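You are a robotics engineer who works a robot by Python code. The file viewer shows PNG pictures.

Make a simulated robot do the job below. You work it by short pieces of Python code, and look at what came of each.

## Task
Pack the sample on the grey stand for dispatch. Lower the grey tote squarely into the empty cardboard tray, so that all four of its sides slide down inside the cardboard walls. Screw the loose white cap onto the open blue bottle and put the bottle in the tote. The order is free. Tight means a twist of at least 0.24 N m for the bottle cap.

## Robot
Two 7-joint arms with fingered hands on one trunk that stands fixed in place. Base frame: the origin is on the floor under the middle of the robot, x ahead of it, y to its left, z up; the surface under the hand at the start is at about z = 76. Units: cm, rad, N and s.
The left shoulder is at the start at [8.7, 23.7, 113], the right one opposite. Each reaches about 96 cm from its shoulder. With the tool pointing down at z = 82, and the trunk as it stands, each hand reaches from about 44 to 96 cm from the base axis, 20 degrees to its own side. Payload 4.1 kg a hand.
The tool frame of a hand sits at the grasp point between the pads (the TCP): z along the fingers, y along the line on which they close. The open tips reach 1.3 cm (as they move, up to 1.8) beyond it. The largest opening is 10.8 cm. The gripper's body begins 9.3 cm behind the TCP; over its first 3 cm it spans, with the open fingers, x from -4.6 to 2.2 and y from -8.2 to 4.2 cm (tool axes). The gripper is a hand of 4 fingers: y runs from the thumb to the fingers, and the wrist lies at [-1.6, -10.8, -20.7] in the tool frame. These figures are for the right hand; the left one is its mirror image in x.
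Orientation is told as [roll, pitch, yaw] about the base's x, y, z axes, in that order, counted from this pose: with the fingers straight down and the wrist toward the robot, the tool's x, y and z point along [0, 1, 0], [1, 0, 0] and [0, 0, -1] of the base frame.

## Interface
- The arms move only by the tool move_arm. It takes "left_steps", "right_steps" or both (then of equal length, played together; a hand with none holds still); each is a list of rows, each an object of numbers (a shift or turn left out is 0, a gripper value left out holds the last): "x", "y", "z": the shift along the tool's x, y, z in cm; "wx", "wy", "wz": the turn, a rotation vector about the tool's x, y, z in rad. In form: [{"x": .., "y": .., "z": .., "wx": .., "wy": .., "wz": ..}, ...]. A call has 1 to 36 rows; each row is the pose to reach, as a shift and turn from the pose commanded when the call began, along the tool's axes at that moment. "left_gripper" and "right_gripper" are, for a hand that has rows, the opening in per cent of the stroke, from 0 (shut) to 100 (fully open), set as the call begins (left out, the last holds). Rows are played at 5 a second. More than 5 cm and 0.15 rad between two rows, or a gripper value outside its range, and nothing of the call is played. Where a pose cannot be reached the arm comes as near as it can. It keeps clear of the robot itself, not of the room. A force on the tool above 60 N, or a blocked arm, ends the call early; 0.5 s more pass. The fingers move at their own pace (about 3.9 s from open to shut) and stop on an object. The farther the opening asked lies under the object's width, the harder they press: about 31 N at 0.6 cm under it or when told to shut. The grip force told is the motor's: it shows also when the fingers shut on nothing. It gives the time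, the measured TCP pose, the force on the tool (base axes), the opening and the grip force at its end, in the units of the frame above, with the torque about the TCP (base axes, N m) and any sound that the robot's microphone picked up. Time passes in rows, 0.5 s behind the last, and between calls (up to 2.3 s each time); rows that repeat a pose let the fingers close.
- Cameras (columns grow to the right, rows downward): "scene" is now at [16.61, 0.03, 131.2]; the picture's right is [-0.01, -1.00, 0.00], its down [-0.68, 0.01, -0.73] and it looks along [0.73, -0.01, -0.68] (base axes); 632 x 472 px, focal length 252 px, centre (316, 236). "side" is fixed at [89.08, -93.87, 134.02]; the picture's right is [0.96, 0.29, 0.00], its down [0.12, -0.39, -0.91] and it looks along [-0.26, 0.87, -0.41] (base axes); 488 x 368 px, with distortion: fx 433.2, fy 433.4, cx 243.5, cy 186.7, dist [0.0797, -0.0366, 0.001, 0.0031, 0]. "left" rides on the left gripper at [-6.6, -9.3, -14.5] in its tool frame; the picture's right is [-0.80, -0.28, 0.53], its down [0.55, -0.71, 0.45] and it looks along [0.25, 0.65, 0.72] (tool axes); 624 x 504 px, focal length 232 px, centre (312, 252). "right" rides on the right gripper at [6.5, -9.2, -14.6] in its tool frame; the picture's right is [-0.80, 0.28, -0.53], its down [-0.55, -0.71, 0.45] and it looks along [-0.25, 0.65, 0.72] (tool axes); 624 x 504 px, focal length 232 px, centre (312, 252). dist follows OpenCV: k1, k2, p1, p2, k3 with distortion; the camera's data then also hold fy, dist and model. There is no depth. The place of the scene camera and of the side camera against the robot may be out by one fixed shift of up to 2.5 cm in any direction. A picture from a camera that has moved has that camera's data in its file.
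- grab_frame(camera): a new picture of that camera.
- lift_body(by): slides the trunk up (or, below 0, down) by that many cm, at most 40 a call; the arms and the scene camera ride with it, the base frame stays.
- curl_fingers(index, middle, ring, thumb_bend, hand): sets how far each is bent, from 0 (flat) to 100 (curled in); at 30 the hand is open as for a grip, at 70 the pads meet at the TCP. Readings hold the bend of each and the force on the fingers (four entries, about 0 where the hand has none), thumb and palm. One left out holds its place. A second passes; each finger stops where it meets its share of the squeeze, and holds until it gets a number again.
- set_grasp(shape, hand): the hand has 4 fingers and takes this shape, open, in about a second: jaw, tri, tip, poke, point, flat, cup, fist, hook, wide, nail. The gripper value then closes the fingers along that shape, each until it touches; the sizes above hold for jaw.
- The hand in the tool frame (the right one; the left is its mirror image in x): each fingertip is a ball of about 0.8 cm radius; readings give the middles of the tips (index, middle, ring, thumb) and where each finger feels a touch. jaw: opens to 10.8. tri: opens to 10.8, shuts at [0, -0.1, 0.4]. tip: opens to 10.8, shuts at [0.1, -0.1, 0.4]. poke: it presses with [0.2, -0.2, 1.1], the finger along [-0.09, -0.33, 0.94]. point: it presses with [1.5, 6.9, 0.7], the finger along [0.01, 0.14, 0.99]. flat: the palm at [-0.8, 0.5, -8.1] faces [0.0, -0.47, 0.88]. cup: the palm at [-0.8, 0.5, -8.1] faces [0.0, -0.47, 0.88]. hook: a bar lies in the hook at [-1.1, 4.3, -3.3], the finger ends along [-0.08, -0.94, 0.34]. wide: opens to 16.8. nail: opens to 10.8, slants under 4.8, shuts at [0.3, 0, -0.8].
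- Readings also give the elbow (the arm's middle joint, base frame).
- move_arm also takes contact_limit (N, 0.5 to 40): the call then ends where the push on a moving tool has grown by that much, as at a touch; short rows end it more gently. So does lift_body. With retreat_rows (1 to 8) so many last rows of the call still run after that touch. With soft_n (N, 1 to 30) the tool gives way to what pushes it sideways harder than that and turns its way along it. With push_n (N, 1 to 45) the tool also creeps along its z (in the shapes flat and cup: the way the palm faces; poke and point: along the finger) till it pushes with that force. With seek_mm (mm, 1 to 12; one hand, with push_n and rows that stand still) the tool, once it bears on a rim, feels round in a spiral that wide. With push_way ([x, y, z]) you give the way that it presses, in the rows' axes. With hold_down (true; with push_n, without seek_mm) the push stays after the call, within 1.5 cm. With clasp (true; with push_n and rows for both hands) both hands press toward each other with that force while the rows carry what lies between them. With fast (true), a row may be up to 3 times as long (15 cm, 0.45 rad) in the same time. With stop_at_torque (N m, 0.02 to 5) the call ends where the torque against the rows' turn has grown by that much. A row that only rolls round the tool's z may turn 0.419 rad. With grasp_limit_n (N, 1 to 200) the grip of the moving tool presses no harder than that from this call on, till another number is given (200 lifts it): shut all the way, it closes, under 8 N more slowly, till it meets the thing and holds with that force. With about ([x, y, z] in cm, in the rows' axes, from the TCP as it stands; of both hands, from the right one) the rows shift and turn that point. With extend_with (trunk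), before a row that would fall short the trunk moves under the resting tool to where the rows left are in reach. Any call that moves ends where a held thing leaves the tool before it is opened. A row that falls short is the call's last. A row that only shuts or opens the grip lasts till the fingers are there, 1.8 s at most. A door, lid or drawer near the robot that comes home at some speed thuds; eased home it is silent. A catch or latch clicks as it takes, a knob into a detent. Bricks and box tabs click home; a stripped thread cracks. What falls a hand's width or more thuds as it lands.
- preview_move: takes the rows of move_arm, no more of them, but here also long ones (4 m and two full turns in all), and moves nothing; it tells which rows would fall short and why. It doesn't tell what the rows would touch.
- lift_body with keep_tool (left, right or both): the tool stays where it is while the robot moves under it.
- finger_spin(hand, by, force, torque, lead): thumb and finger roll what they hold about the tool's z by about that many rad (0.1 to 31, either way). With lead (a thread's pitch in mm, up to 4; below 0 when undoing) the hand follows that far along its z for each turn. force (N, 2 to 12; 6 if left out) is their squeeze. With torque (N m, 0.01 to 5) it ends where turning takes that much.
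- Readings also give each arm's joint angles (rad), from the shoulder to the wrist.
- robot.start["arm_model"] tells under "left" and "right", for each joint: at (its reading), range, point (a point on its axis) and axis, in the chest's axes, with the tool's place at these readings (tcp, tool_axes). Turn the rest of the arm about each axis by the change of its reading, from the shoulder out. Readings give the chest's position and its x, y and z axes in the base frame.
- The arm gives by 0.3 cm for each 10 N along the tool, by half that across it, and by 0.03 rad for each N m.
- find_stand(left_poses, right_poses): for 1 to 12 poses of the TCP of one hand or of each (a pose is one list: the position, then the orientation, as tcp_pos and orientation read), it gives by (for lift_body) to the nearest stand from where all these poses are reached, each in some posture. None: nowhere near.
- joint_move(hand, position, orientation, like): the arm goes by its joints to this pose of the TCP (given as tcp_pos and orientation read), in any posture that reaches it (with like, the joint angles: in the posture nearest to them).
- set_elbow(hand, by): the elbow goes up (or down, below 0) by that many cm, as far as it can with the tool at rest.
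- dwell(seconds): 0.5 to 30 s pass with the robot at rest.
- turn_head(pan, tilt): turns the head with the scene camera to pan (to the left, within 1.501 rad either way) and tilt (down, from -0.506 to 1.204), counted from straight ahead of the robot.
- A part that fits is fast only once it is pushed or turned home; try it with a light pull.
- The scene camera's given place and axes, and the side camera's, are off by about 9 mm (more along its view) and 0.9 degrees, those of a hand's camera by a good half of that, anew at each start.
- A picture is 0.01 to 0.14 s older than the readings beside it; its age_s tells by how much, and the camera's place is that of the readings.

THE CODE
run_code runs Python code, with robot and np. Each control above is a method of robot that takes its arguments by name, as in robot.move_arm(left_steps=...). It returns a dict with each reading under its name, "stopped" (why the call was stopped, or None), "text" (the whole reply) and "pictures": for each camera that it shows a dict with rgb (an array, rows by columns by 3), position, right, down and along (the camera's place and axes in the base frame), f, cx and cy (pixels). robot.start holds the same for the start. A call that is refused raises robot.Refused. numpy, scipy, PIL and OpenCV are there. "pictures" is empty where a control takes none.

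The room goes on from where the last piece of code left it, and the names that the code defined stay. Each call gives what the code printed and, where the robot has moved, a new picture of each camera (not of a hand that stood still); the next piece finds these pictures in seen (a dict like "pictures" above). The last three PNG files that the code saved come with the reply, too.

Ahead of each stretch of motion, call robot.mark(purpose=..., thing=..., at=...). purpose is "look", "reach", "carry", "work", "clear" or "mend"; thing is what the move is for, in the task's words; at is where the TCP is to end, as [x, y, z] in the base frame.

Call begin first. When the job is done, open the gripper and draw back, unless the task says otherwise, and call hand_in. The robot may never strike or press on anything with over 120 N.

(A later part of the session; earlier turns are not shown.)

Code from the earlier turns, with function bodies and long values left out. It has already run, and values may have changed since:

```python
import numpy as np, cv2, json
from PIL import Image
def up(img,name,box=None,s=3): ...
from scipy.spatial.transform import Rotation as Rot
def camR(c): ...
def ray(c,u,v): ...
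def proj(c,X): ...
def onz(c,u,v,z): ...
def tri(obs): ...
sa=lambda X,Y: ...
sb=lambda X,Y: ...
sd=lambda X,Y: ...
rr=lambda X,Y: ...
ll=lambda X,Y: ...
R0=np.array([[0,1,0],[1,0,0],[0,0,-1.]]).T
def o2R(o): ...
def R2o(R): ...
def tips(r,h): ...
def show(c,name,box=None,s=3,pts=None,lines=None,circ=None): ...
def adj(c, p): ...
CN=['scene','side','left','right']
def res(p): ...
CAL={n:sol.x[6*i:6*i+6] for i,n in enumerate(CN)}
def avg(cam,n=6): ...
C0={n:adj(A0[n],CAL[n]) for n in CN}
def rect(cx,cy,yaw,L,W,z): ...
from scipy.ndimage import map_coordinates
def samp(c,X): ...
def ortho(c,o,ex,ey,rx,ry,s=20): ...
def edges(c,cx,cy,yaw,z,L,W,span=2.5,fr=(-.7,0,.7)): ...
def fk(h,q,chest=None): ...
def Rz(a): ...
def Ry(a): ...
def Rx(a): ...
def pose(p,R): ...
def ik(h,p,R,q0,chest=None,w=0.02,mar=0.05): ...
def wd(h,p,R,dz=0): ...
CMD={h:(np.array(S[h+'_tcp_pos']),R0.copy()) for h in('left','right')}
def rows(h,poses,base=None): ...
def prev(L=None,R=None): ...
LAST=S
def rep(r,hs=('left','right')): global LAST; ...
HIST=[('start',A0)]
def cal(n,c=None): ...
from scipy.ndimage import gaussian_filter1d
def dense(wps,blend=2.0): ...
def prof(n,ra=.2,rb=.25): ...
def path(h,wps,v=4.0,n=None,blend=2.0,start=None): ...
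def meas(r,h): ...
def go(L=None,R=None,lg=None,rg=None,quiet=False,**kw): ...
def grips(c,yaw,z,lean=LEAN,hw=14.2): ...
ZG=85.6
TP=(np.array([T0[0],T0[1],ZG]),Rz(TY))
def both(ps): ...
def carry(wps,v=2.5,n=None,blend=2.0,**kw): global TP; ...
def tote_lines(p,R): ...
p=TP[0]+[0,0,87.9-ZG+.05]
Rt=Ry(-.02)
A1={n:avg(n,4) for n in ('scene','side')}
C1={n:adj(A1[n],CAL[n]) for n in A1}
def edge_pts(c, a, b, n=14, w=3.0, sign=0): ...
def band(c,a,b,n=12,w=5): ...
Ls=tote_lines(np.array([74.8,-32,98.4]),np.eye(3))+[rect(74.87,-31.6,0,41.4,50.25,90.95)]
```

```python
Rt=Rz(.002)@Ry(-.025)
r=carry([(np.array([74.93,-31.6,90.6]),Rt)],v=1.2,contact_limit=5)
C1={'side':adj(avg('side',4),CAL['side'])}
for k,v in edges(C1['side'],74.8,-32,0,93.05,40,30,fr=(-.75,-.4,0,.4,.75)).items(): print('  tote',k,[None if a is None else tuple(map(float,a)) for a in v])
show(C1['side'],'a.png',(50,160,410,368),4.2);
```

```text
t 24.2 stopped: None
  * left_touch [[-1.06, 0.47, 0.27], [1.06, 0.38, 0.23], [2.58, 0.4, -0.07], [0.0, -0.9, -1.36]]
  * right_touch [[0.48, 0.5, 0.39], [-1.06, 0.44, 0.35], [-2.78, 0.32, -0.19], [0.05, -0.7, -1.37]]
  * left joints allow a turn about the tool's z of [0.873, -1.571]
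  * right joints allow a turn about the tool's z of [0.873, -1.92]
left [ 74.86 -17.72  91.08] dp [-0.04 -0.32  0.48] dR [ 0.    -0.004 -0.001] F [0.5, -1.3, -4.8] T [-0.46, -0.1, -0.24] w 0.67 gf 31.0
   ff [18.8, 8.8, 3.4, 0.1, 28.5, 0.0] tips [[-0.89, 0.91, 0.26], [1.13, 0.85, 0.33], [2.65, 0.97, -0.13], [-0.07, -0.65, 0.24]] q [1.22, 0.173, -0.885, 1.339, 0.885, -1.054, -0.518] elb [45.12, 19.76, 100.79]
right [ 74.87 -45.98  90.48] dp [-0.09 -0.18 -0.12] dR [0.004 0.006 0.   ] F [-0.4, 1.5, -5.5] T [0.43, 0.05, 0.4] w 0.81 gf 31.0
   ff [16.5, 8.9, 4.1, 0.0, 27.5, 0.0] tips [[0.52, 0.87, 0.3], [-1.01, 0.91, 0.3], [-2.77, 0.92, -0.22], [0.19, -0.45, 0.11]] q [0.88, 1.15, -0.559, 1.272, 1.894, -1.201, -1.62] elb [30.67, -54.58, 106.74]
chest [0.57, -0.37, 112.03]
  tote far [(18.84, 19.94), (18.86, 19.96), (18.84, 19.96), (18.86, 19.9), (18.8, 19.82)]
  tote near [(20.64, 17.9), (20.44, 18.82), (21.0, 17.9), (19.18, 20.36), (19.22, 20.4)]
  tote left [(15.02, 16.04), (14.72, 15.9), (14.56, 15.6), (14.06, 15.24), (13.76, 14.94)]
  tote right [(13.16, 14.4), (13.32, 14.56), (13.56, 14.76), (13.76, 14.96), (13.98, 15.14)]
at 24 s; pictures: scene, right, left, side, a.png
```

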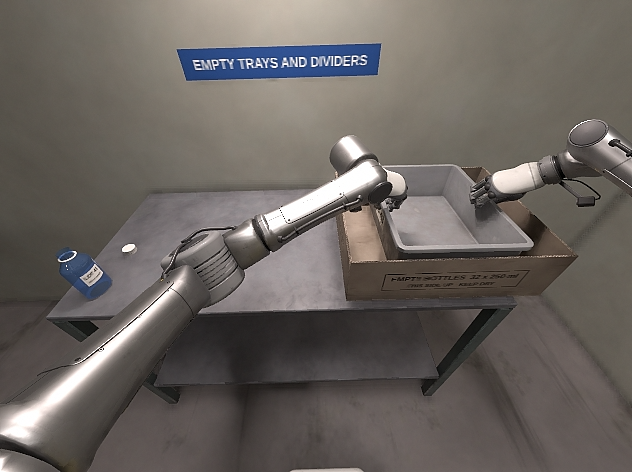

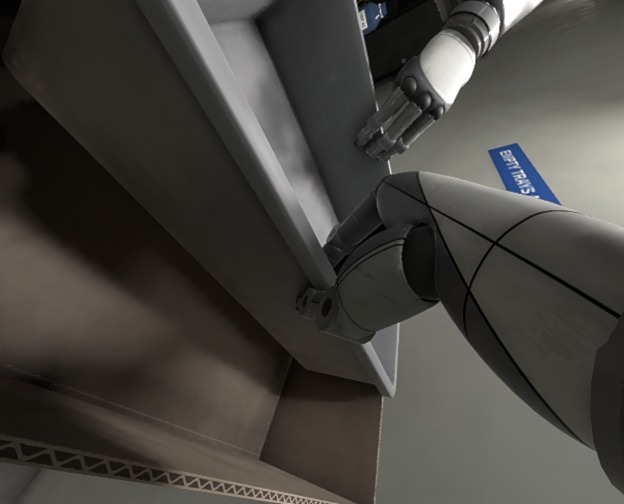

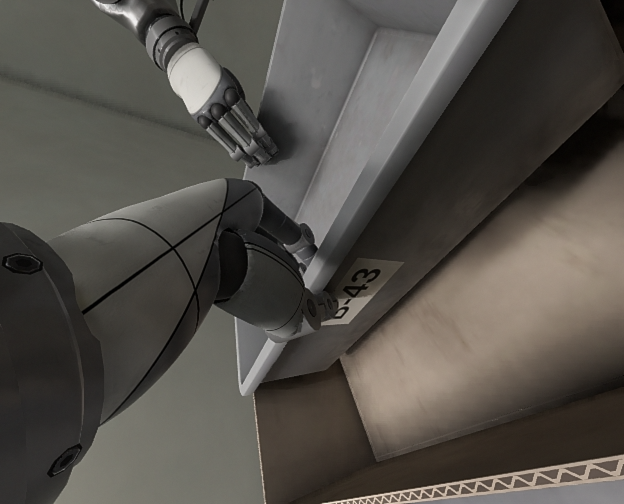

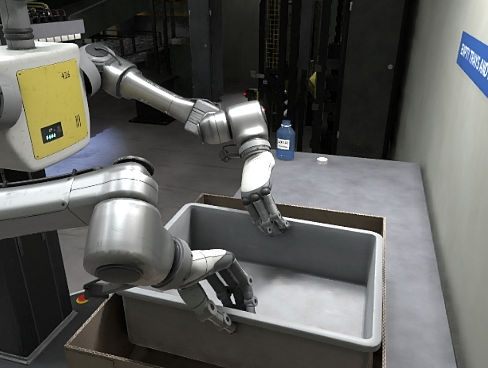

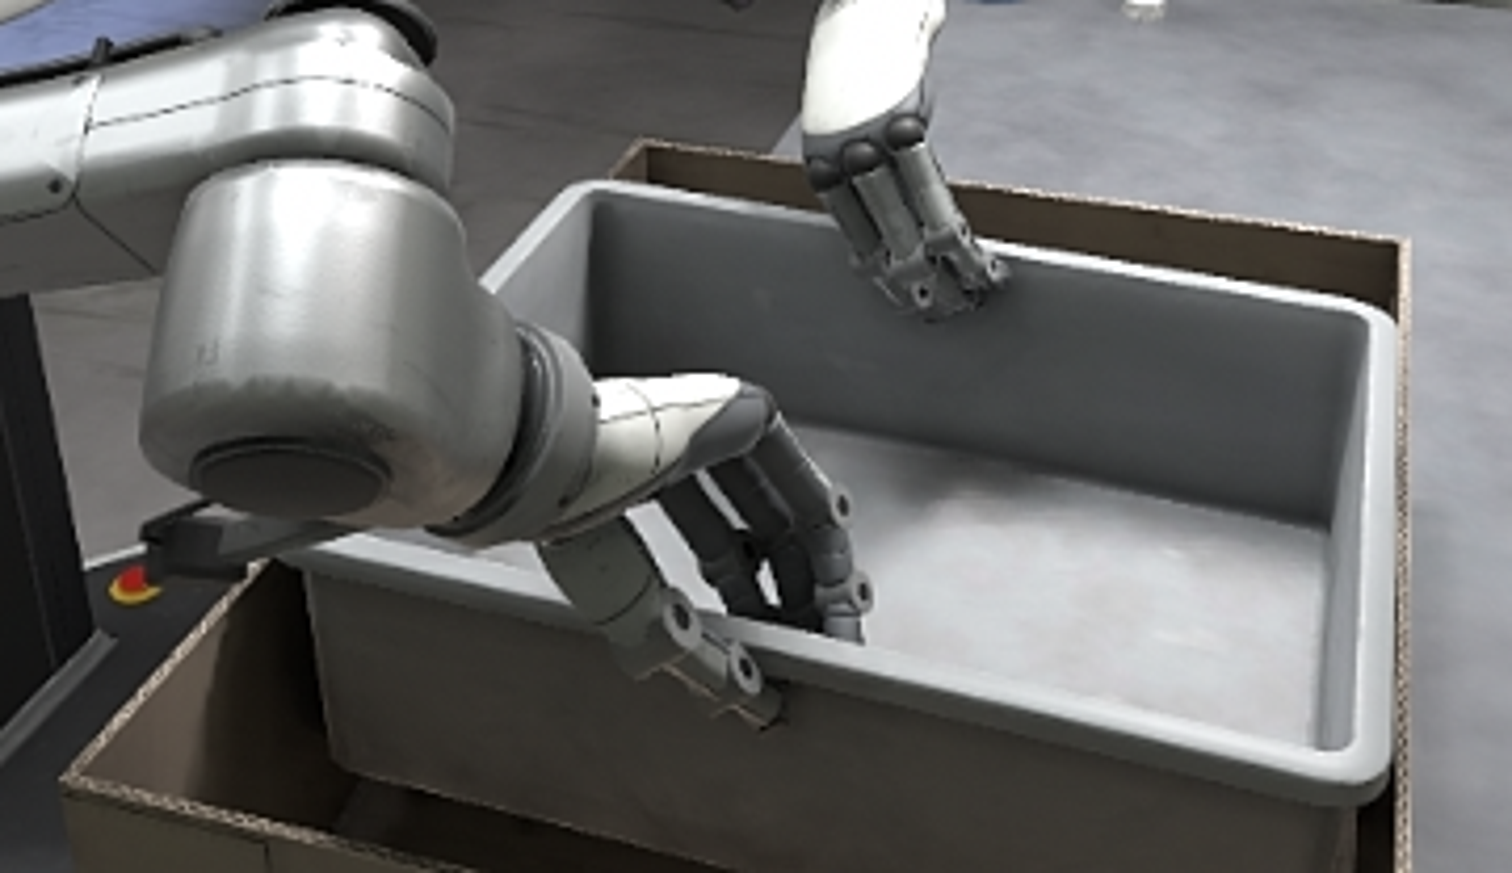

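```python
HIST.append(('rimabove',dict(seen)))
Rt=Rz(.002)@Ry(-.042)
r=carry([(np.array([75.02,-31.6,89.9]),Rt),(np.array([75.02,-31.6,85.75]),Rt)],v=.5,blend=.2,contact_limit=6)
C1={'side':adj(avg('side',4),CAL['side'])}
for k,v in edges(C1['side'],74.8,-32,0,88.45,40,30,fr=(-.75,-.4,0,.4,.75)).items(): print('  tote',k,[None if a is None else tuple(map(float,a)) for a in v])
show(C1['side'],'a.png',(50,160,410,368),4.2,lines=[rect(74.87,-31.6,0,41.4,50.25,90.95),rect(74.8,-31.9,0,40,30,88.45)]);
```

```text
t 27.1 stopped: None
  * left_touch [[-0.67, 0.45, 0.3], [1.06, 0.37, 0.24], [2.77, 0.48, -0.11], [0.05, -0.85, -1.38]]
  * right_touch [[0.47, 0.49, 0.25], [-1.01, 0.36, 0.32], [-2.76, 0.4, -0.07], [0.08, -0.71, -1.35]]
  * left joints allow a turn about the tool's z of [0.873, -1.222]
  * right joints allow a turn about the tool's z of [0.698, -2.094]
left [ 74.87 -17.8   86.05] dp [-0.12 -0.4   0.3 ] dR [ 0.002  0.002 -0.002] F [-0.3, -2.4, -4.9] T [-0.43, 0.01, -0.39] w 0.79 gf 30.9
   ff [17.1, 10.2, 3.7, 0.1, 26.8, 0.0] tips [[-0.72, 0.86, 0.32], [1.13, 0.85, 0.33], [2.74, 0.98, -0.09], [-0.23, -0.61, 0.05]] q [1.155, 0.154, -0.927, 1.307, 0.829, -0.981, -0.536] elb [44.01, 19.7, 98.14]
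right [ 74.84 -45.94  85.72] dp [-0.21 -0.14 -0.03] dR [-0.005  0.005  0.   ] F [-0.1, 2.9, -3.1] T [0.39, 0.1, 0.45] w 0.81 gf 30.7
   ff [17.1, 9.4, 3.4, 0.1, 27.1, 0.0] tips [[0.52, 0.87, 0.3], [-1.01, 0.91, 0.3], [-2.77, 0.92, -0.22], [0.19, -0.45, 0.11]] q [0.826, 1.117, -0.579, 1.253, 1.883, -1.131, -1.688] elb [30.82, -54.02, 105.12]
chest [0.55, -0.35, 112.05]
  tote far [(20.56, 20.08), (20.5, 20.08), (20.58, 20.04), (20.48, 20.08), (20.52, 20.04)]
  tote near [(20.1, 19.68), (18.42, 21.18), (18.56, 19.16), (18.6, 19.78), (18.62, 19.78)]
  tote left [(13.9, 15.06), (13.88, 15.06), (14.08, 15.12), (14.0, 15.12), (14.0, 15.14)]
  tote right [(14.38, 14.98), (13.36, 14.94), (13.7, 14.9), (13.7, 14.88), None]
at 27 s; pictures: scene, right, left, side, a.png
```

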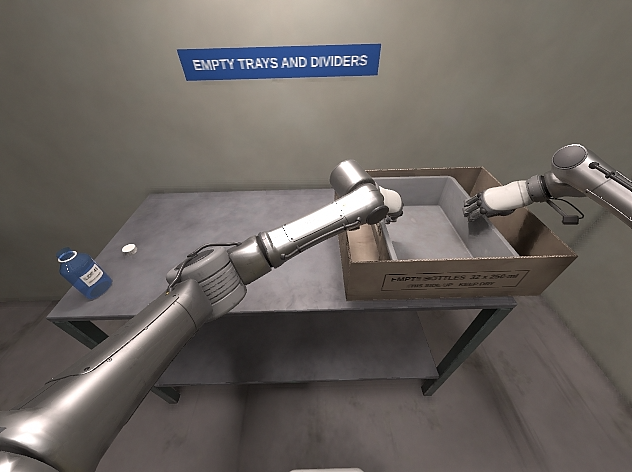

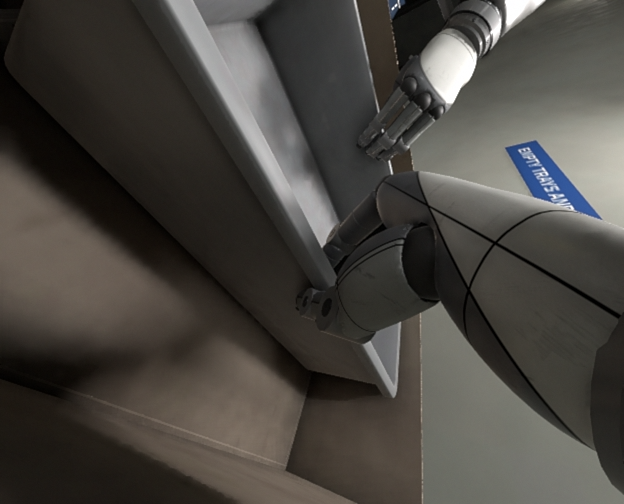

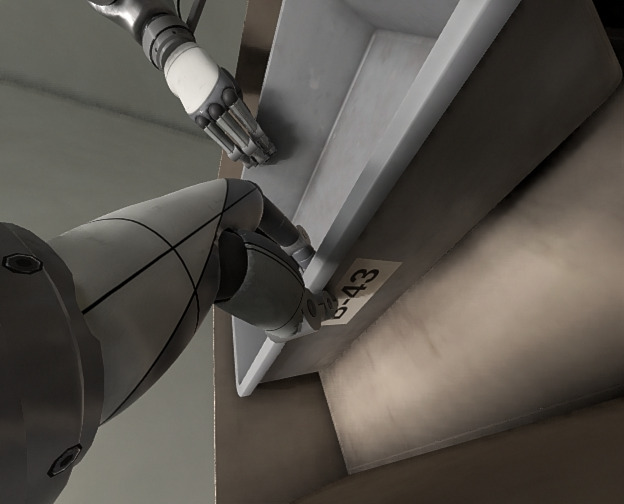

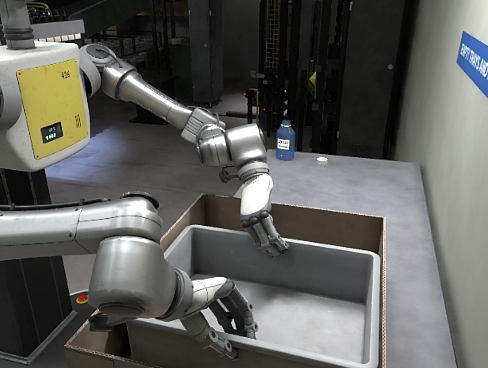

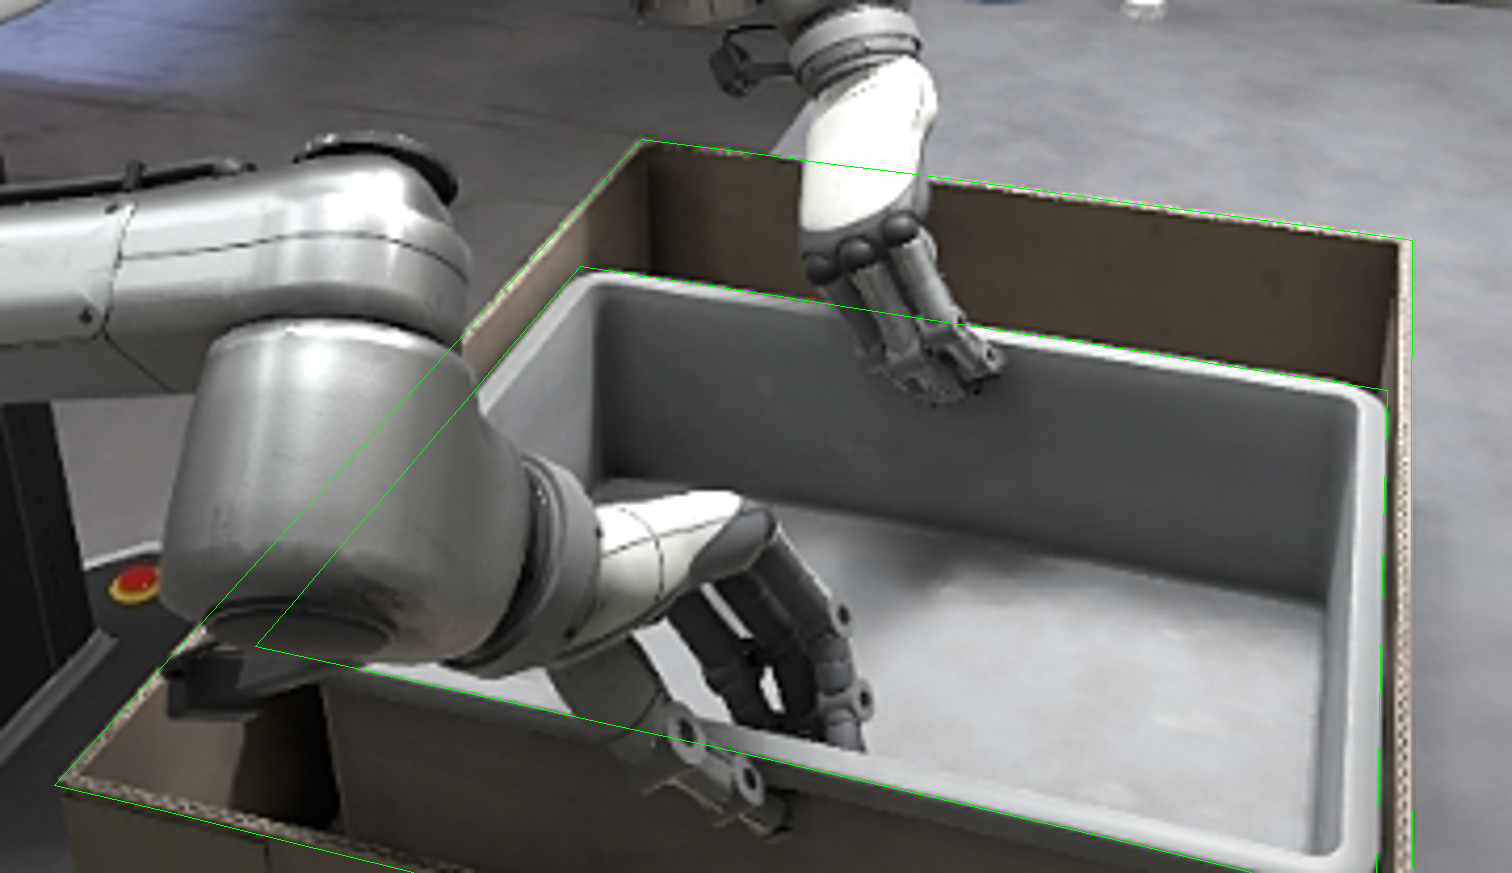

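```python
TP=(TP[0]+[0,0,-.25],TP[1]); L,R=both([TP]*3)
r=go(L,R)
A2={n:avg(n,6) for n in ('scene','side')}
C2={n:adj(A2[n],CAL[n]) for n in A2}
def circ3(x,y,z,r,n=25):
    t=np.linspace(0,2*np.pi,n); return np.c_[x+r*np.cos(t),y+r*np.sin(t),np.full(n,z)]
def bott(x,y,z0=76.17): return [circ3(x,y,z0+h,r) for h,r in[(0,3.5),(10,3.5),(12.6,1.8),(14.35,1.5)]]
def capl(x,y,z0=76.17): return [circ3(x,y,z0+h,1.7) for h in(0,1.7)]
Ls=bott(60.25,61.02)+capl(74.53,59.9)
a=show(C2['side'],None,(268,112,338,172),12);b=show(C2['side'],None,(268,112,338,172),12,lines=Ls)
Image.fromarray(np.hstack([a,b])).save('a.png')
show(C2['scene'],'b.png',(50,230,150,310),13,lines=Ls);
```

```text
t 28.2 stopped: None
  * left_mean force [-0.27, -3.5, -2.53]
  * left_touch [[-0.68, 0.53, 0.19], [1.06, 0.34, 0.34], [2.71, 0.37, -0.05], [-0.05, -0.9, -1.39]]
  * right_mean force [0.55, 4.0, 0.18]
  * right_touch [[0.44, 0.5, 0.29], [-0.9, 0.38, 0.32], [-2.79, 0.42, -0.1], [0.1, -0.74, -1.4]]
  * left joints allow a turn about the tool's z of [0.873, -1.222]
  * right joints allow a turn about the tool's z of [0.698, -2.094]
left [ 74.84 -17.69  85.95] dp [-0.15 -0.29  0.45] dR [ 0.004  0.001 -0.   ] F [-1.4, -4.1, -2.1] T [-0.39, 0.02, -0.38] w 0.8 gf 30.9
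   ff [17.8, 10.4, 3.6, 0.0, 26.6, 0.1] tips [[-0.72, 0.86, 0.32], [1.13, 0.85, 0.33], [2.74, 0.98, -0.09], [-0.23, -0.61, 0.05]] q [1.154, 0.152, -0.929, 1.302, 0.829, -0.976, -0.539] elb [43.97, 19.48, 97.81]
right [ 74.82 -45.92  85.69] dp [-0.23 -0.12  0.19] dR [-0.004  0.004  0.001] F [0.5, 4.5, 0.6] T [0.33, 0.08, 0.41] w 0.81 gf 31.0
   ff [17.2, 9.3, 3.8, 0.1, 25.7, 0.0] tips [[0.52, 0.87, 0.3], [-1.01, 0.91, 0.3], [-2.77, 0.92, -0.22], [0.19, -0.45, 0.11]] q [0.826, 1.115, -0.579, 1.25, 1.883, -1.131, -1.691] elb [30.51, -54.26, 104.91]
chest [0.75, -0.21, 112.2]
at 28 s; pictures: scene, side, a.png, b.png
```

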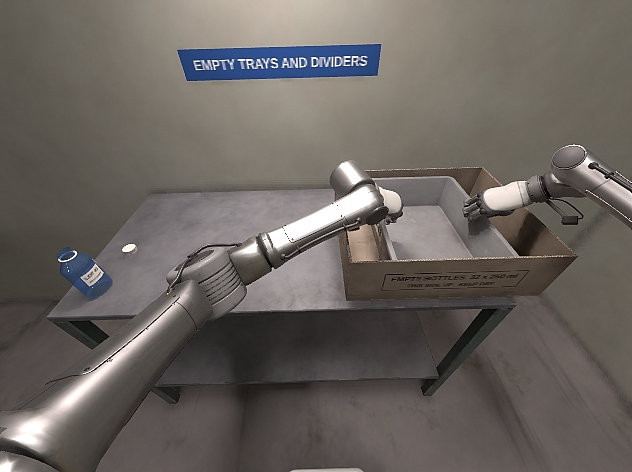

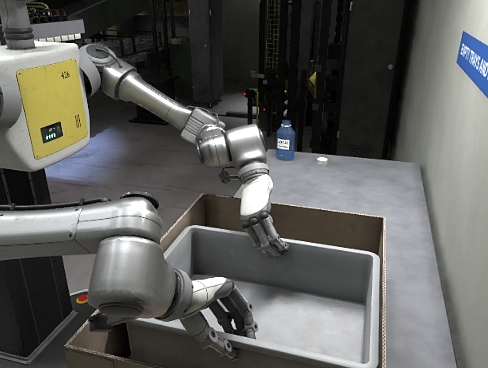

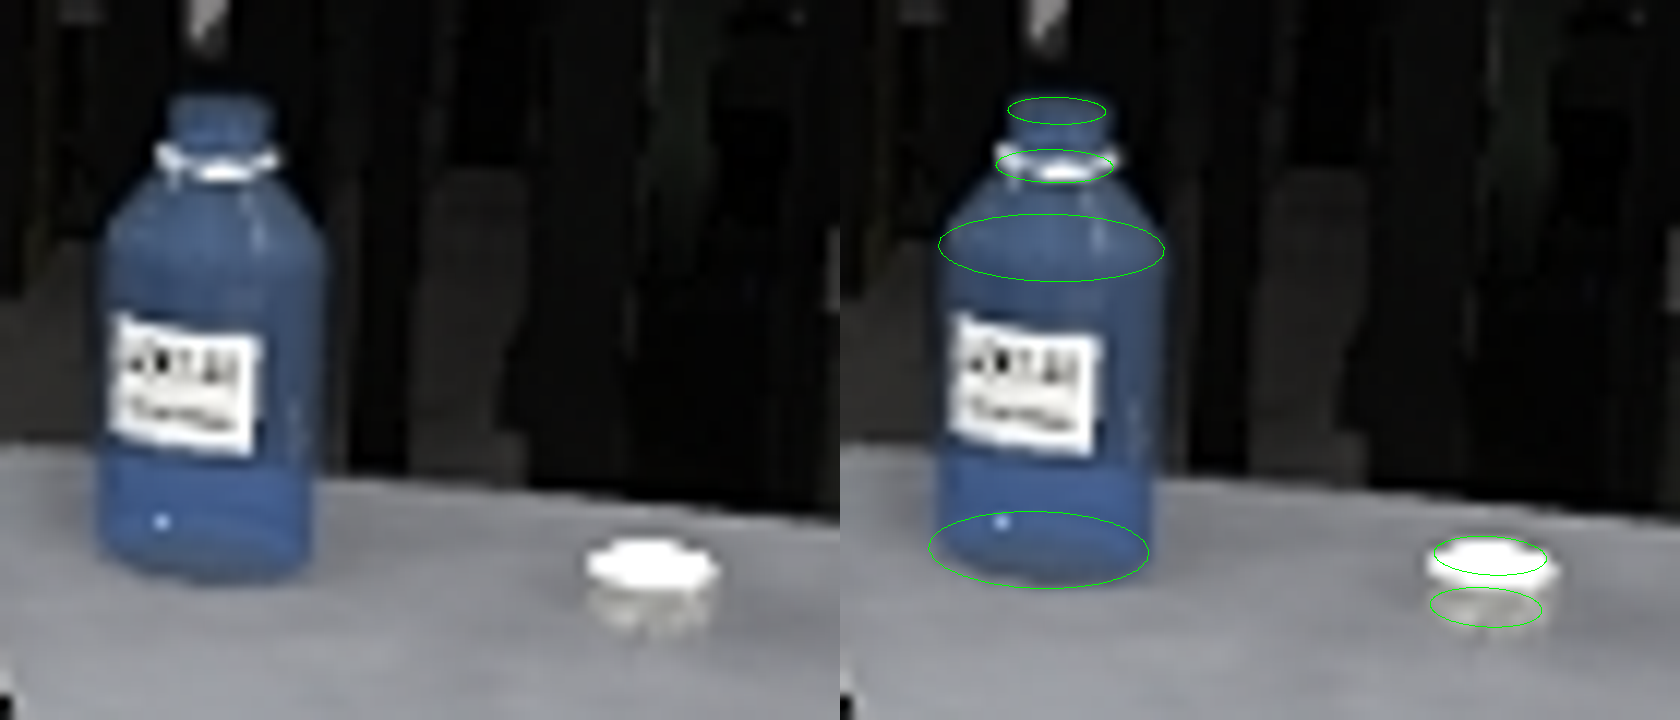

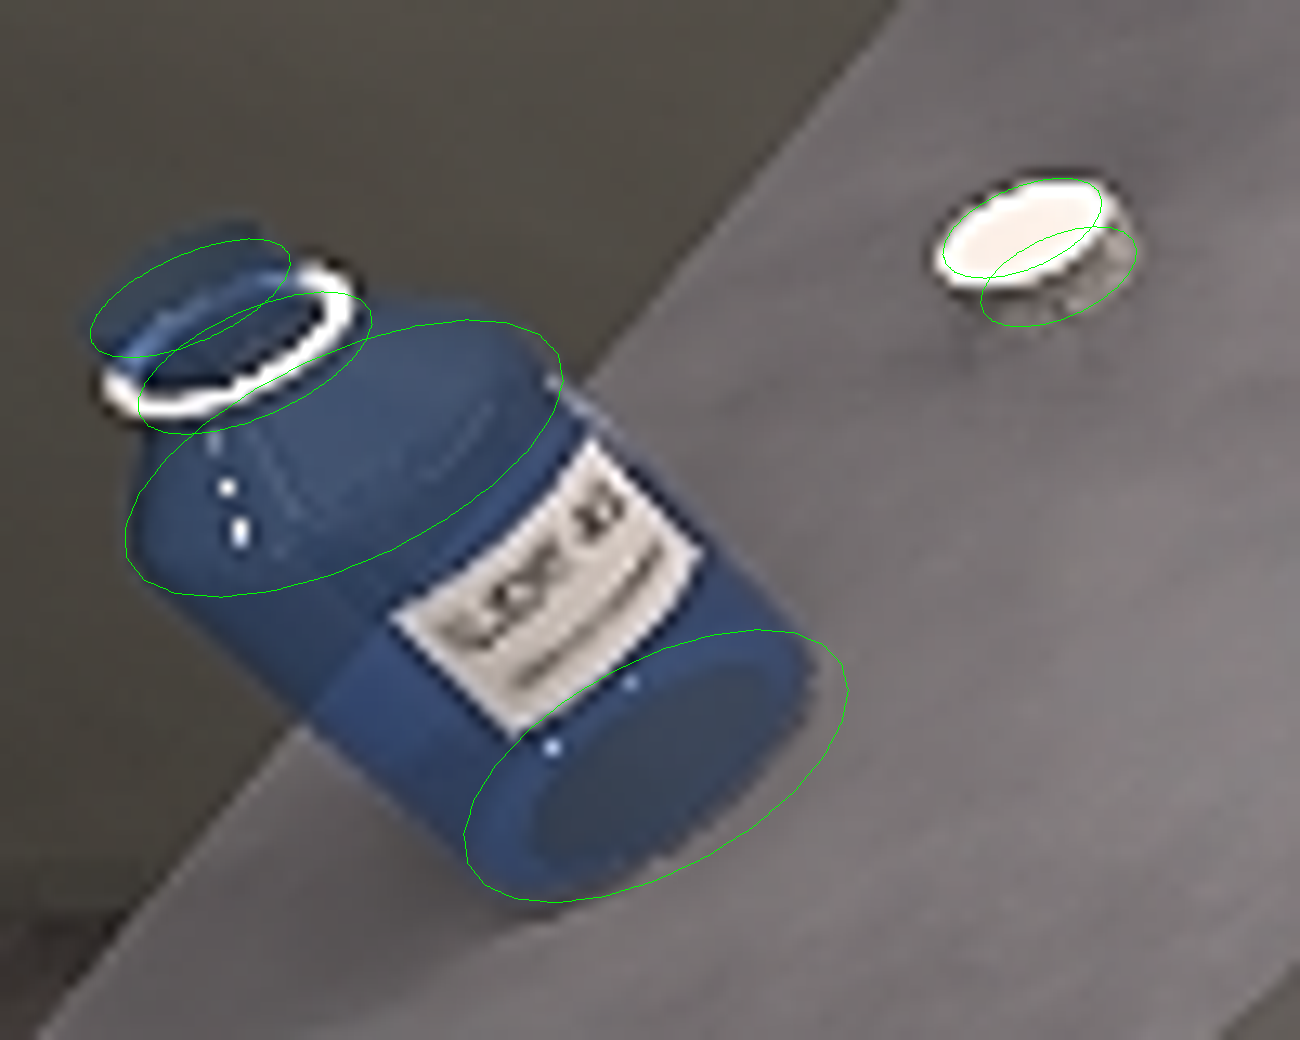

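```python
HIST.append(('toteset',A2))
B0=np.array([60.4,61.4,0]); B1=np.array([62.,27.,0]); CAP=np.array([74.55,59.9,0])
def RL(yaw,a): return Rz(yaw)@Rx(-a)@R0
def RR(yaw,a): return Rz(yaw)@Rx(a)@R0
def Lg(B,yaw,z=84.,back=0):
    R=RL(yaw,.7); return (B+Rz(yaw)@[0,-.3,z]-back*R[:,2],R)
def Rg(B,z=82.5,back=0,upz=0,yaw=-.35):
    R=RR(yaw,1.2); return (B+Rz(yaw)@[0,.2-back,z+upz],R)
print(np.round(RL(0,.7),2),np.round(RR(0,1.2),2))
upL=(CMD['left'][0]+[0,0,13],CMD['left'][1]); upR=(CMD['right'][0]+[0,0,13],CMD['right'][1])
LW=[upL,Lg(B0,.3,back=13),Lg(B0,.3),Lg(B0,.3,87),Lg(B1,.1,87),Lg(B1,.1),Lg(B1,.1,back=12),(CAP+[0,0,85],RL(.5,0)),(CAP+[0,0,77.5],RL(.5,0)),(CAP+[0,0,88],RL(.5,0)),(B1+[0,0,95],RL(1.0,0)),(B1+[0,0,91],RL(1.0,0))]
w=Rg(B1,back=11,upz=6)
RW=[upR,Rg(B1,back=14,upz=16),w,w,w,w,w]+[Rg(B1)]*5
for y in (0,-1,-1.5,-2,-2.5): LW.append((B1+[0,0,91],RL(y,0))); RW.append(Rg(B1))
def rows_long(h,poses):
    return rows(h,poses)
print(prev(LW,RW)['text'])
for h,W in(('left',LW),('right',RW[:8])):
    q=np.array(LAST[h+'_joint angles']); pp=CMD[h]
    for g in W:
        for gg in path(h,[g],n=4,start=pp): q,e=ik(h,*gg,q)
        pp=g; pts=fk(h,q)[2]; print(h,np.round(q,2),round(e,2),np.round(pts[3],1),np.round(pts[5],1))
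```

```text
[[ 0.    1.    0.  ]
 [ 0.76  0.   -0.64]
 [-0.64  0.   -0.76]] [[ 0.    1.    0.  ]
 [ 0.36  0.    0.93]
 [ 0.93  0.   -0.36]]
every row is in reach
left fingertips at the last pose, as now bent (base frame): [[60.7, 26.9, 90.9], [61.8, 25.5, 90.9], [62.7, 24.1, 91.3], [62.2, 27.4, 91.1]]
right fingertips at the last pose, as now bent (base frame): [[63.1, 27.3, 82.9], [62.9, 26.8, 81.5], [62.5, 25.8, 80.0], [61.7, 27.5, 82.7]]
left [ 1.33  0.19 -0.83  1.33  0.96 -1.13 -0.52] 0.0 [ 46.3  19.4 105.1] [ 65.3  -6.6 116.9]
left [ 0.37  1.06  0.52  1.21  1.4  -1.49  0.17] 0.0 [19.9 57.3 97.7] [ 43.4  79.8 108.7]
left [ 0.26  0.85  0.46  1.42  1.28 -1.34  0.24] 0.0 [18.5 53.  89.7] [45.8 71.8 98.8]
left [ 0.27  0.88  0.47  1.45  1.29 -1.37  0.29] 0.0 [18.8 53.7 90.8] [ 45.8  71.8 101.8]
left [ 0.31  0.53  0.05  2.09  0.88 -1.42  0.79] 0.0 [22.  42.4 81.9] [ 49.8  40.1 101.8]
left [ 0.27  0.5   0.04  2.06  0.86 -1.37  0.74] 0.0 [20.7 41.8 80.9] [49.8 40.1 98.8]
left [ 0.35  0.68  0.22  2.06  1.1  -1.51  0.76] 0.0 [22.7 47.5 85.9] [ 49.   47.8 108. ]
left [ 0.71  0.85 -0.21  1.2   0.55 -1.29  0.55] 0.0 [32.2 49.3 96.5] [ 64.3  56.1 105.7]
left [ 0.65  0.79 -0.23  1.1   0.51 -1.15  0.56] 0.0 [31.5 47.9 93.7] [64.3 56.1 98.2]
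left [ 0.74  0.87 -0.2   1.22  0.57 -1.35  0.55] 0.0 [32.6 49.6 97.8] [ 64.3  56.1 108.7]
left [ 1.29  1.06 -1.21  2.12  1.07 -1.96  2.24] 0.0 [ 38.1  48.7 114.1] [ 54.8  18.8 115.7]
left [ 1.24  1.04 -1.25  2.11  0.99 -1.91  2.26] 0.0 [ 38.   48.7 111.9] [ 54.8  18.8 111.7]
left [ 1.15  1.31 -1.27  2.22  0.84 -1.17  1.35] 0.0 [ 30.2  55.6 114.5] [ 51.2  28.6 111.7]
left [ 1.18  1.36 -1.18  1.98  1.7  -0.81 -0.16] 0.0 [ 29.3  56.1 116.1] [ 57.5  37.  111.7]
left [ 1.17  1.24 -1.05  1.74  2.06 -1.13 -0.85] 0.0 [ 32.6  53.9 114.1] [ 62.8  37.9 111.7]
left [ 1.21  1.09 -1.02  1.52  2.16 -1.5  -1.33] 0.0 [ 36.7  50.2 112.7] [ 68.   36.2 111.7]
left [ 1.27  0.95 -1.04  1.37  2.14 -1.82 -1.72] 0.0 [ 40.2  46.  112.3] [ 71.6  32.2 111.7]
right [ 0.99  1.19 -0.56  1.25  1.91 -1.28 -1.57] 0.0 [ 31.7 -54.4 110.4] [ 65.4 -56.6 116.9]
right [ 0.54  0.04 -0.8   2.11 -0.19 -1.28  1.9 ] 0.0 [ 28.7 -21.1  80.1] [ 40.3  -0.9 104.5]
right [ 0.4   0.03 -0.88  1.88 -0.34 -0.98  1.98] 0.0 [ 23.9 -21.3  77.5] [41.3  1.9 94.5]
right [ 0.4   0.03 -0.88  1.88 -0.34 -0.98  1.98] 0.0 [ 23.9 -21.3  77.5] [41.3  1.9 94.5]
right [ 0.4   0.03 -0.88  1.88 -0.34 -0.98  1.98] 0.0 [ 23.9 -21.3  77.5] [41.3  1.9 94.5]
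right [ 0.4   0.03 -0.88  1.88 -0.34 -0.98  1.98] 0.0 [ 23.9 -21.3  77.5] [41.3  1.9 94.5]
right [ 0.4   0.03 -0.88  1.88 -0.34 -0.98  1.98] 0.0 [ 23.9 -21.3  77.5] [41.3  1.9 94.5]
right [ 0.47 -0.19 -0.86  1.39 -0.54 -0.73  2.15] 0.0 [ 24.7 -12.8  79.6] [45.1 12.2 88.5]
at 28 s; pictures: scene, side
```

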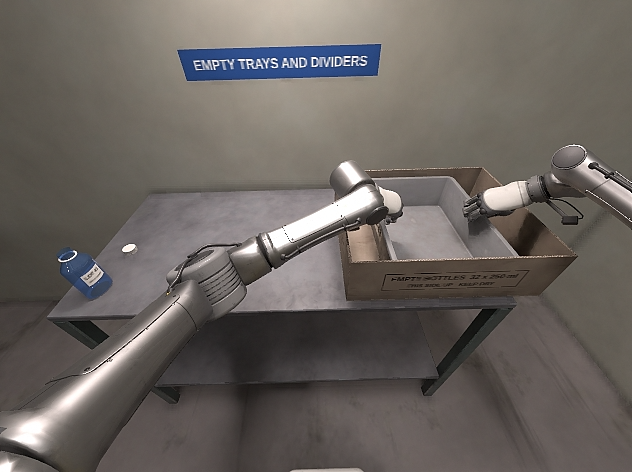

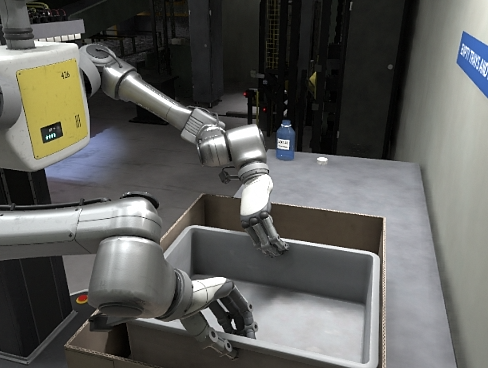

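```python
B1=np.array([62.,25.,0])
def handpts(h,p,R):
    m=1 if h=='right' else -1
    Pq=[([.9,6.1,.4],.9),([-2.8,6.2,0],.9),([-.7,-6.1,.2],1),([-3.5,6,-4],1.2),([-3.5,3,-9],2),([0,-4,-8],2.5),([-1.6,-4,-13],4.5),([6.5,-9.2,-14.6],3),([-1.6,-10.8,-20.7],9)]
    return [(p+R@(np.array(a)*[m,1,1]),r) for a,r in Pq]
def dbox(X,lo,hi): return np.linalg.norm(np.maximum(0,np.maximum(np.array(lo)-X,X-np.array(hi))))
def clear(h,ps,boxes):
    return [round(float(min(dbox(X,*b)-r for X,r in handpts(h,p,R) for b in boxes)),1) for p,R in ps]
TRAY=([54,-57,76],[96,-6.4,91]);TAB=([52,-51,70],[108,70,76.2])
def BOT(B): return (B+[-3.5,-3.5,76],B+[3.5,3.5,90.6])
upL=(CMD['left'][0]+[-2,0,15],CMD['left'][1]); upR=(CMD['right'][0]+[-2,0,15],CMD['right'][1])
L=path('left',[upL,(np.array([64,40,101.]),RL(0,.6)),Lg(B0,.3,back=14)],n=34,blend=2.5)
Rr_=path('right',[upR,Rg(B1,back=18,upz=18),Rg(B1,back=12,upz=7)],n=34,blend=2.5)
def stepmax(h,ps):
    ps=[CMD[h]]+ps
    return round(max(np.linalg.norm(a[0]-b[0]) for a,b in zip(ps,ps[1:])),2),round(max(Rot.from_matrix(a[1].T@b[1]).magnitude() for a,b in zip(ps,ps[1:])),3)
print(stepmax('left',L),stepmax('right',Rr_))
print(clear('left',L,[TRAY,TAB,BOT(B0)]));print(clear('right',Rr_,[TRAY,TAB]))
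print([np.round(p,1).tolist() for p,_ in L[:10]])
print(prev(L,Rr_)['text'])
```

```text
(np.float64(3.71), 0.12) (np.float64(3.2), 0.118)
[-1.0, -1.0, -1.0, -0.7, 2.3, 5.6, 7.7, 8.2, 8.7, 9.0, 9.3, 10.1, 12.1, 14.8, 18.0, 21.5, 22.0, 22.1, 22.3, 20.9, 19.4, 17.6, 14.5, 11.5, 8.4, 5.9, 4.7, 3.8, 3.3, 4.1, 4.8, 5.3, 5.8, 6.0]
[-1.0, -1.0, -1.0, -0.9, 1.9, 5.1, 7.4, 8.0, 7.6, 7.1, 6.7, 6.3, 6.0, 5.7, 5.5, 5.4, 5.3, 5.3, 5.3, 5.4, 5.6, 5.9, 7.2, 8.7, 8.5, 8.4, 7.9, 7.0, 6.4, 6.3, 6.0, 6.0, 5.9, 5.8]
[[74.9, -17.4, 86.3], [74.7, -17.4, 87.7], [74.4, -17.4, 89.6], [74.1, -17.4, 92.0], [73.7, -17.4, 95.0], [73.2, -17.1, 98.2], [72.7, -15.3, 100.2], [72.1, -12.0, 100.5], [71.6, -8.3, 100.6], [71.0, -4.7, 100.6]]
every row is in reach
left fingertips at the last pose, as now bent (base frame): [[58.8, 69.2, 95.2], [58.4, 70.5, 94.0], [58.0, 72.0, 93.3], [57.2, 69.2, 95.0]]
right fingertips at the last pose, as now bent (base frame): [[59.0, 14.0, 89.9], [58.8, 13.5, 88.5], [58.4, 12.5, 87.0], [57.5, 14.2, 89.7]]
at 28 s; pictures: scene, side
```

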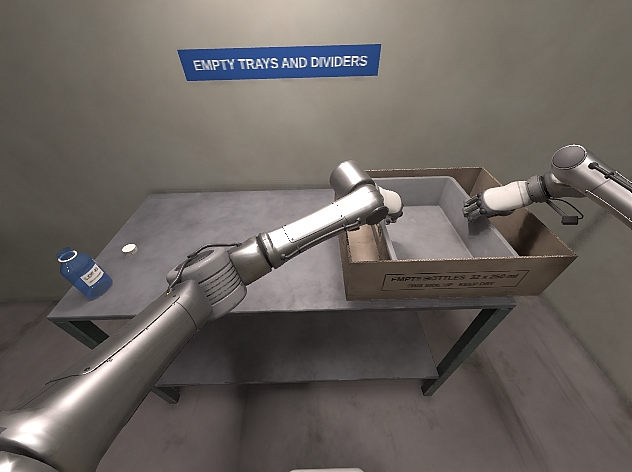

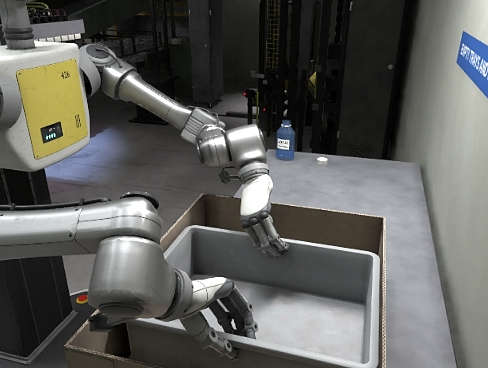

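```python
fl=lambda v:[float(a) for a in v]
robot.mark(purpose='clear',thing='grey tote',at=fl(CMD['left'][0]))
r=go([CMD['left']],[CMD['right']],lg=40,rg=40)
if min(r['left_gripper_width'],r['right_gripper_width'])>3.2 and max(r['left_finger forces']+r['right_finger forces'])<1:
    L=path('left',[upL,(np.array([64,40,102.]),RL(0,.6)),Lg(B0,.3,back=14)],n=30,blend=2.5)
    Rr_=path('right',[upR,Rg(B1,back=18,upz=18),Rg(B1,back=12,upz=7)],n=30,blend=2.5)
    robot.mark(purpose='reach',thing='blue bottle',at=fl(Lg(B0,.3)[0]))
    r=go(L,Rr_,lg=100,rg=100)
```

```text
t 31.4 stopped: None
  * left_mean force [0.0, -0.44, -0.71]
  * right_mean force [-0.05, 0.2, -0.59]
  * left joints allow a turn about the tool's z of [0.873, -1.222]
  * right joints allow a turn about the tool's z of [0.698, -2.094]
left [ 74.66 -17.53  85.77] dp [-0.33 -0.13  0.27] dR [ 0.005  0.002 -0.   ] F [0.5, 0.2, -0.3] T [0.0, 0.0, 0.02] w 4.26 gf 0.0
   ff [0.0, 0.0, 0.0, 0.1, 0.0, 0.0] tips [[-0.82, 2.85, 0.49], [0.92, 2.87, 0.38], [2.73, 2.83, -0.04], [0.2, -2.94, 0.29]] q [1.148, 0.155, -0.929, 1.307, 0.829, -0.977, -0.539] elb [44.12, 19.75, 97.97]
right [ 75.1  -45.81  85.84] dp [ 0.05 -0.01  0.34] dR [-0.002 -0.002  0.002] F [1.1, -0.8, 0.3] T [0.0, 0.0, 0.02] w 4.35 gf 0.1
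   ff [0.0, 0.0, 0.0, 0.1, 0.0, 0.0] tips [[0.89, 2.88, 0.42], [-0.89, 2.92, 0.4], [-2.75, 3.01, -0.05], [-0.16, -2.94, 0.37]] q [0.824, 1.114, -0.578, 1.257, 1.88, -1.124, -1.688] elb [30.6, -53.95, 104.88]
chest [0.73, -0.2, 112.2]
t 38.6 stopped: None
  * left joints allow a turn about the tool's z of [0.698, -1.92]
  * right joints allow a turn about the tool's z of [1.047, -5.934]
left [57.85 69.64 95.01] dp [ 0.03 -0.09  0.3 ] dR [ 0.001 -0.004 -0.002] F [0.5, 0.2, -0.2] T [-0.04, 0.0, 0.01] w 10.47 gf 0.1
   ff [0.0, 0.0, 0.0, 0.1, 0.0, 0.0] tips [[-0.9, 6.12, 0.38], [1.05, 6.15, 0.42], [2.78, 6.15, 0.07], [0.69, -6.14, 0.24]] q [0.367, 1.08, 0.536, 1.22, 1.408, -1.508, 0.173] elb [19.76, 57.66, 98.34]
right [57.86 13.83 89.44] dp [-0.09 -0.09 -0.06] dR [0.004 0.002 0.003] F [-0.3, -1.3, 0.6] T [-0.01, -0.01, 0.02] w 10.58 gf 0.1
   ff [0.0, 0.0, 0.0, 0.0, 0.0, 0.1] tips [[0.87, 5.68, 0.5], [-0.92, 6.17, 0.53], [-2.7, 6.17, 0.05], [-0.82, -6.18, 0.12]] q [0.504, 0.222, -0.979, 1.99, -0.3, -1.045, 2.182] elb [27.8, -28.1, 79.94]
chest [0.34, 0.24, 112.19]
at 39 s; pictures: scene, right, left, side
```

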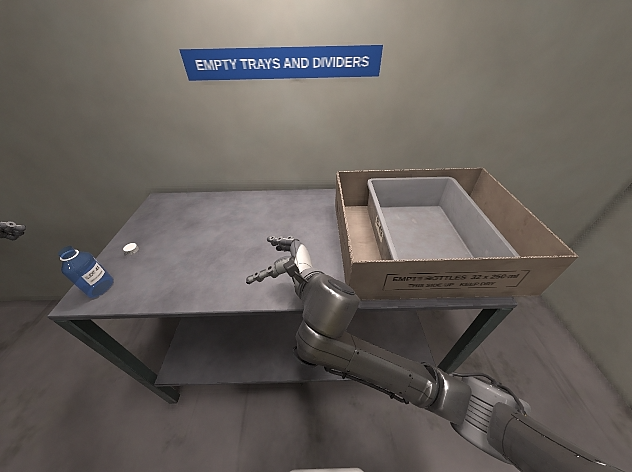

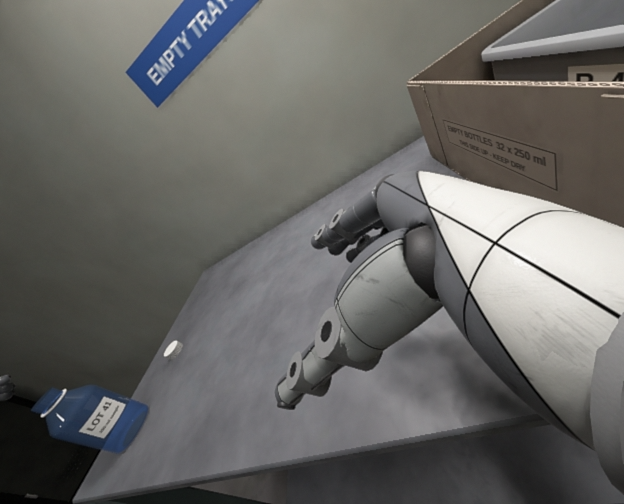

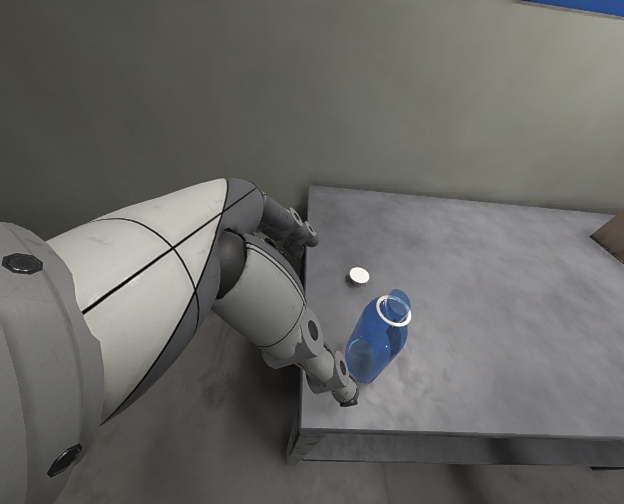

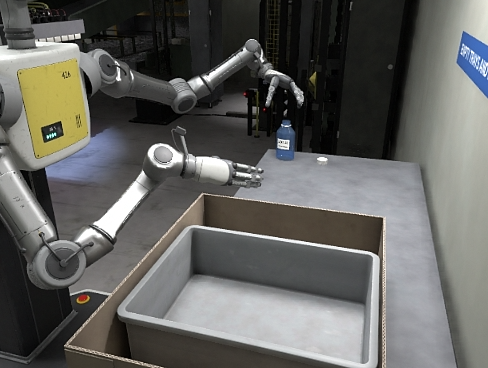

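```python
A3={n:avg(n,4) for n in CN}; HIST.append(('prebottle',A3))
C3={n:adj(A3[n],CAL[n]) for n in CN}
def bott(x,y,z0=76.17): return [circ3(x,y,z0+h,r) for h,r in[(0,3.5),(10,3.5),(12.8,1.85),(14.35,1.55)]]
def capl(x,y,z0=76.17): return [circ3(x,y,z0+h,1.8) for h in(0,1.5)]
Ls=bott(60.4,61.4)+capl(74.55,59.9)
a=show(C3['left'],None,(335,255,425,395),8);b=show(C3['left'],None,(335,255,425,395),8,lines=Ls)
Image.fromarray(np.hstack([a,b])).save('a.png')
show(C3['right'],'b.png',(20,330,200,465),8);show(C3['right'],'c.png',(20,330,200,465),8,lines=Ls);
```

```text
at 39 s; pictures: a.png, b.png, c.png
```

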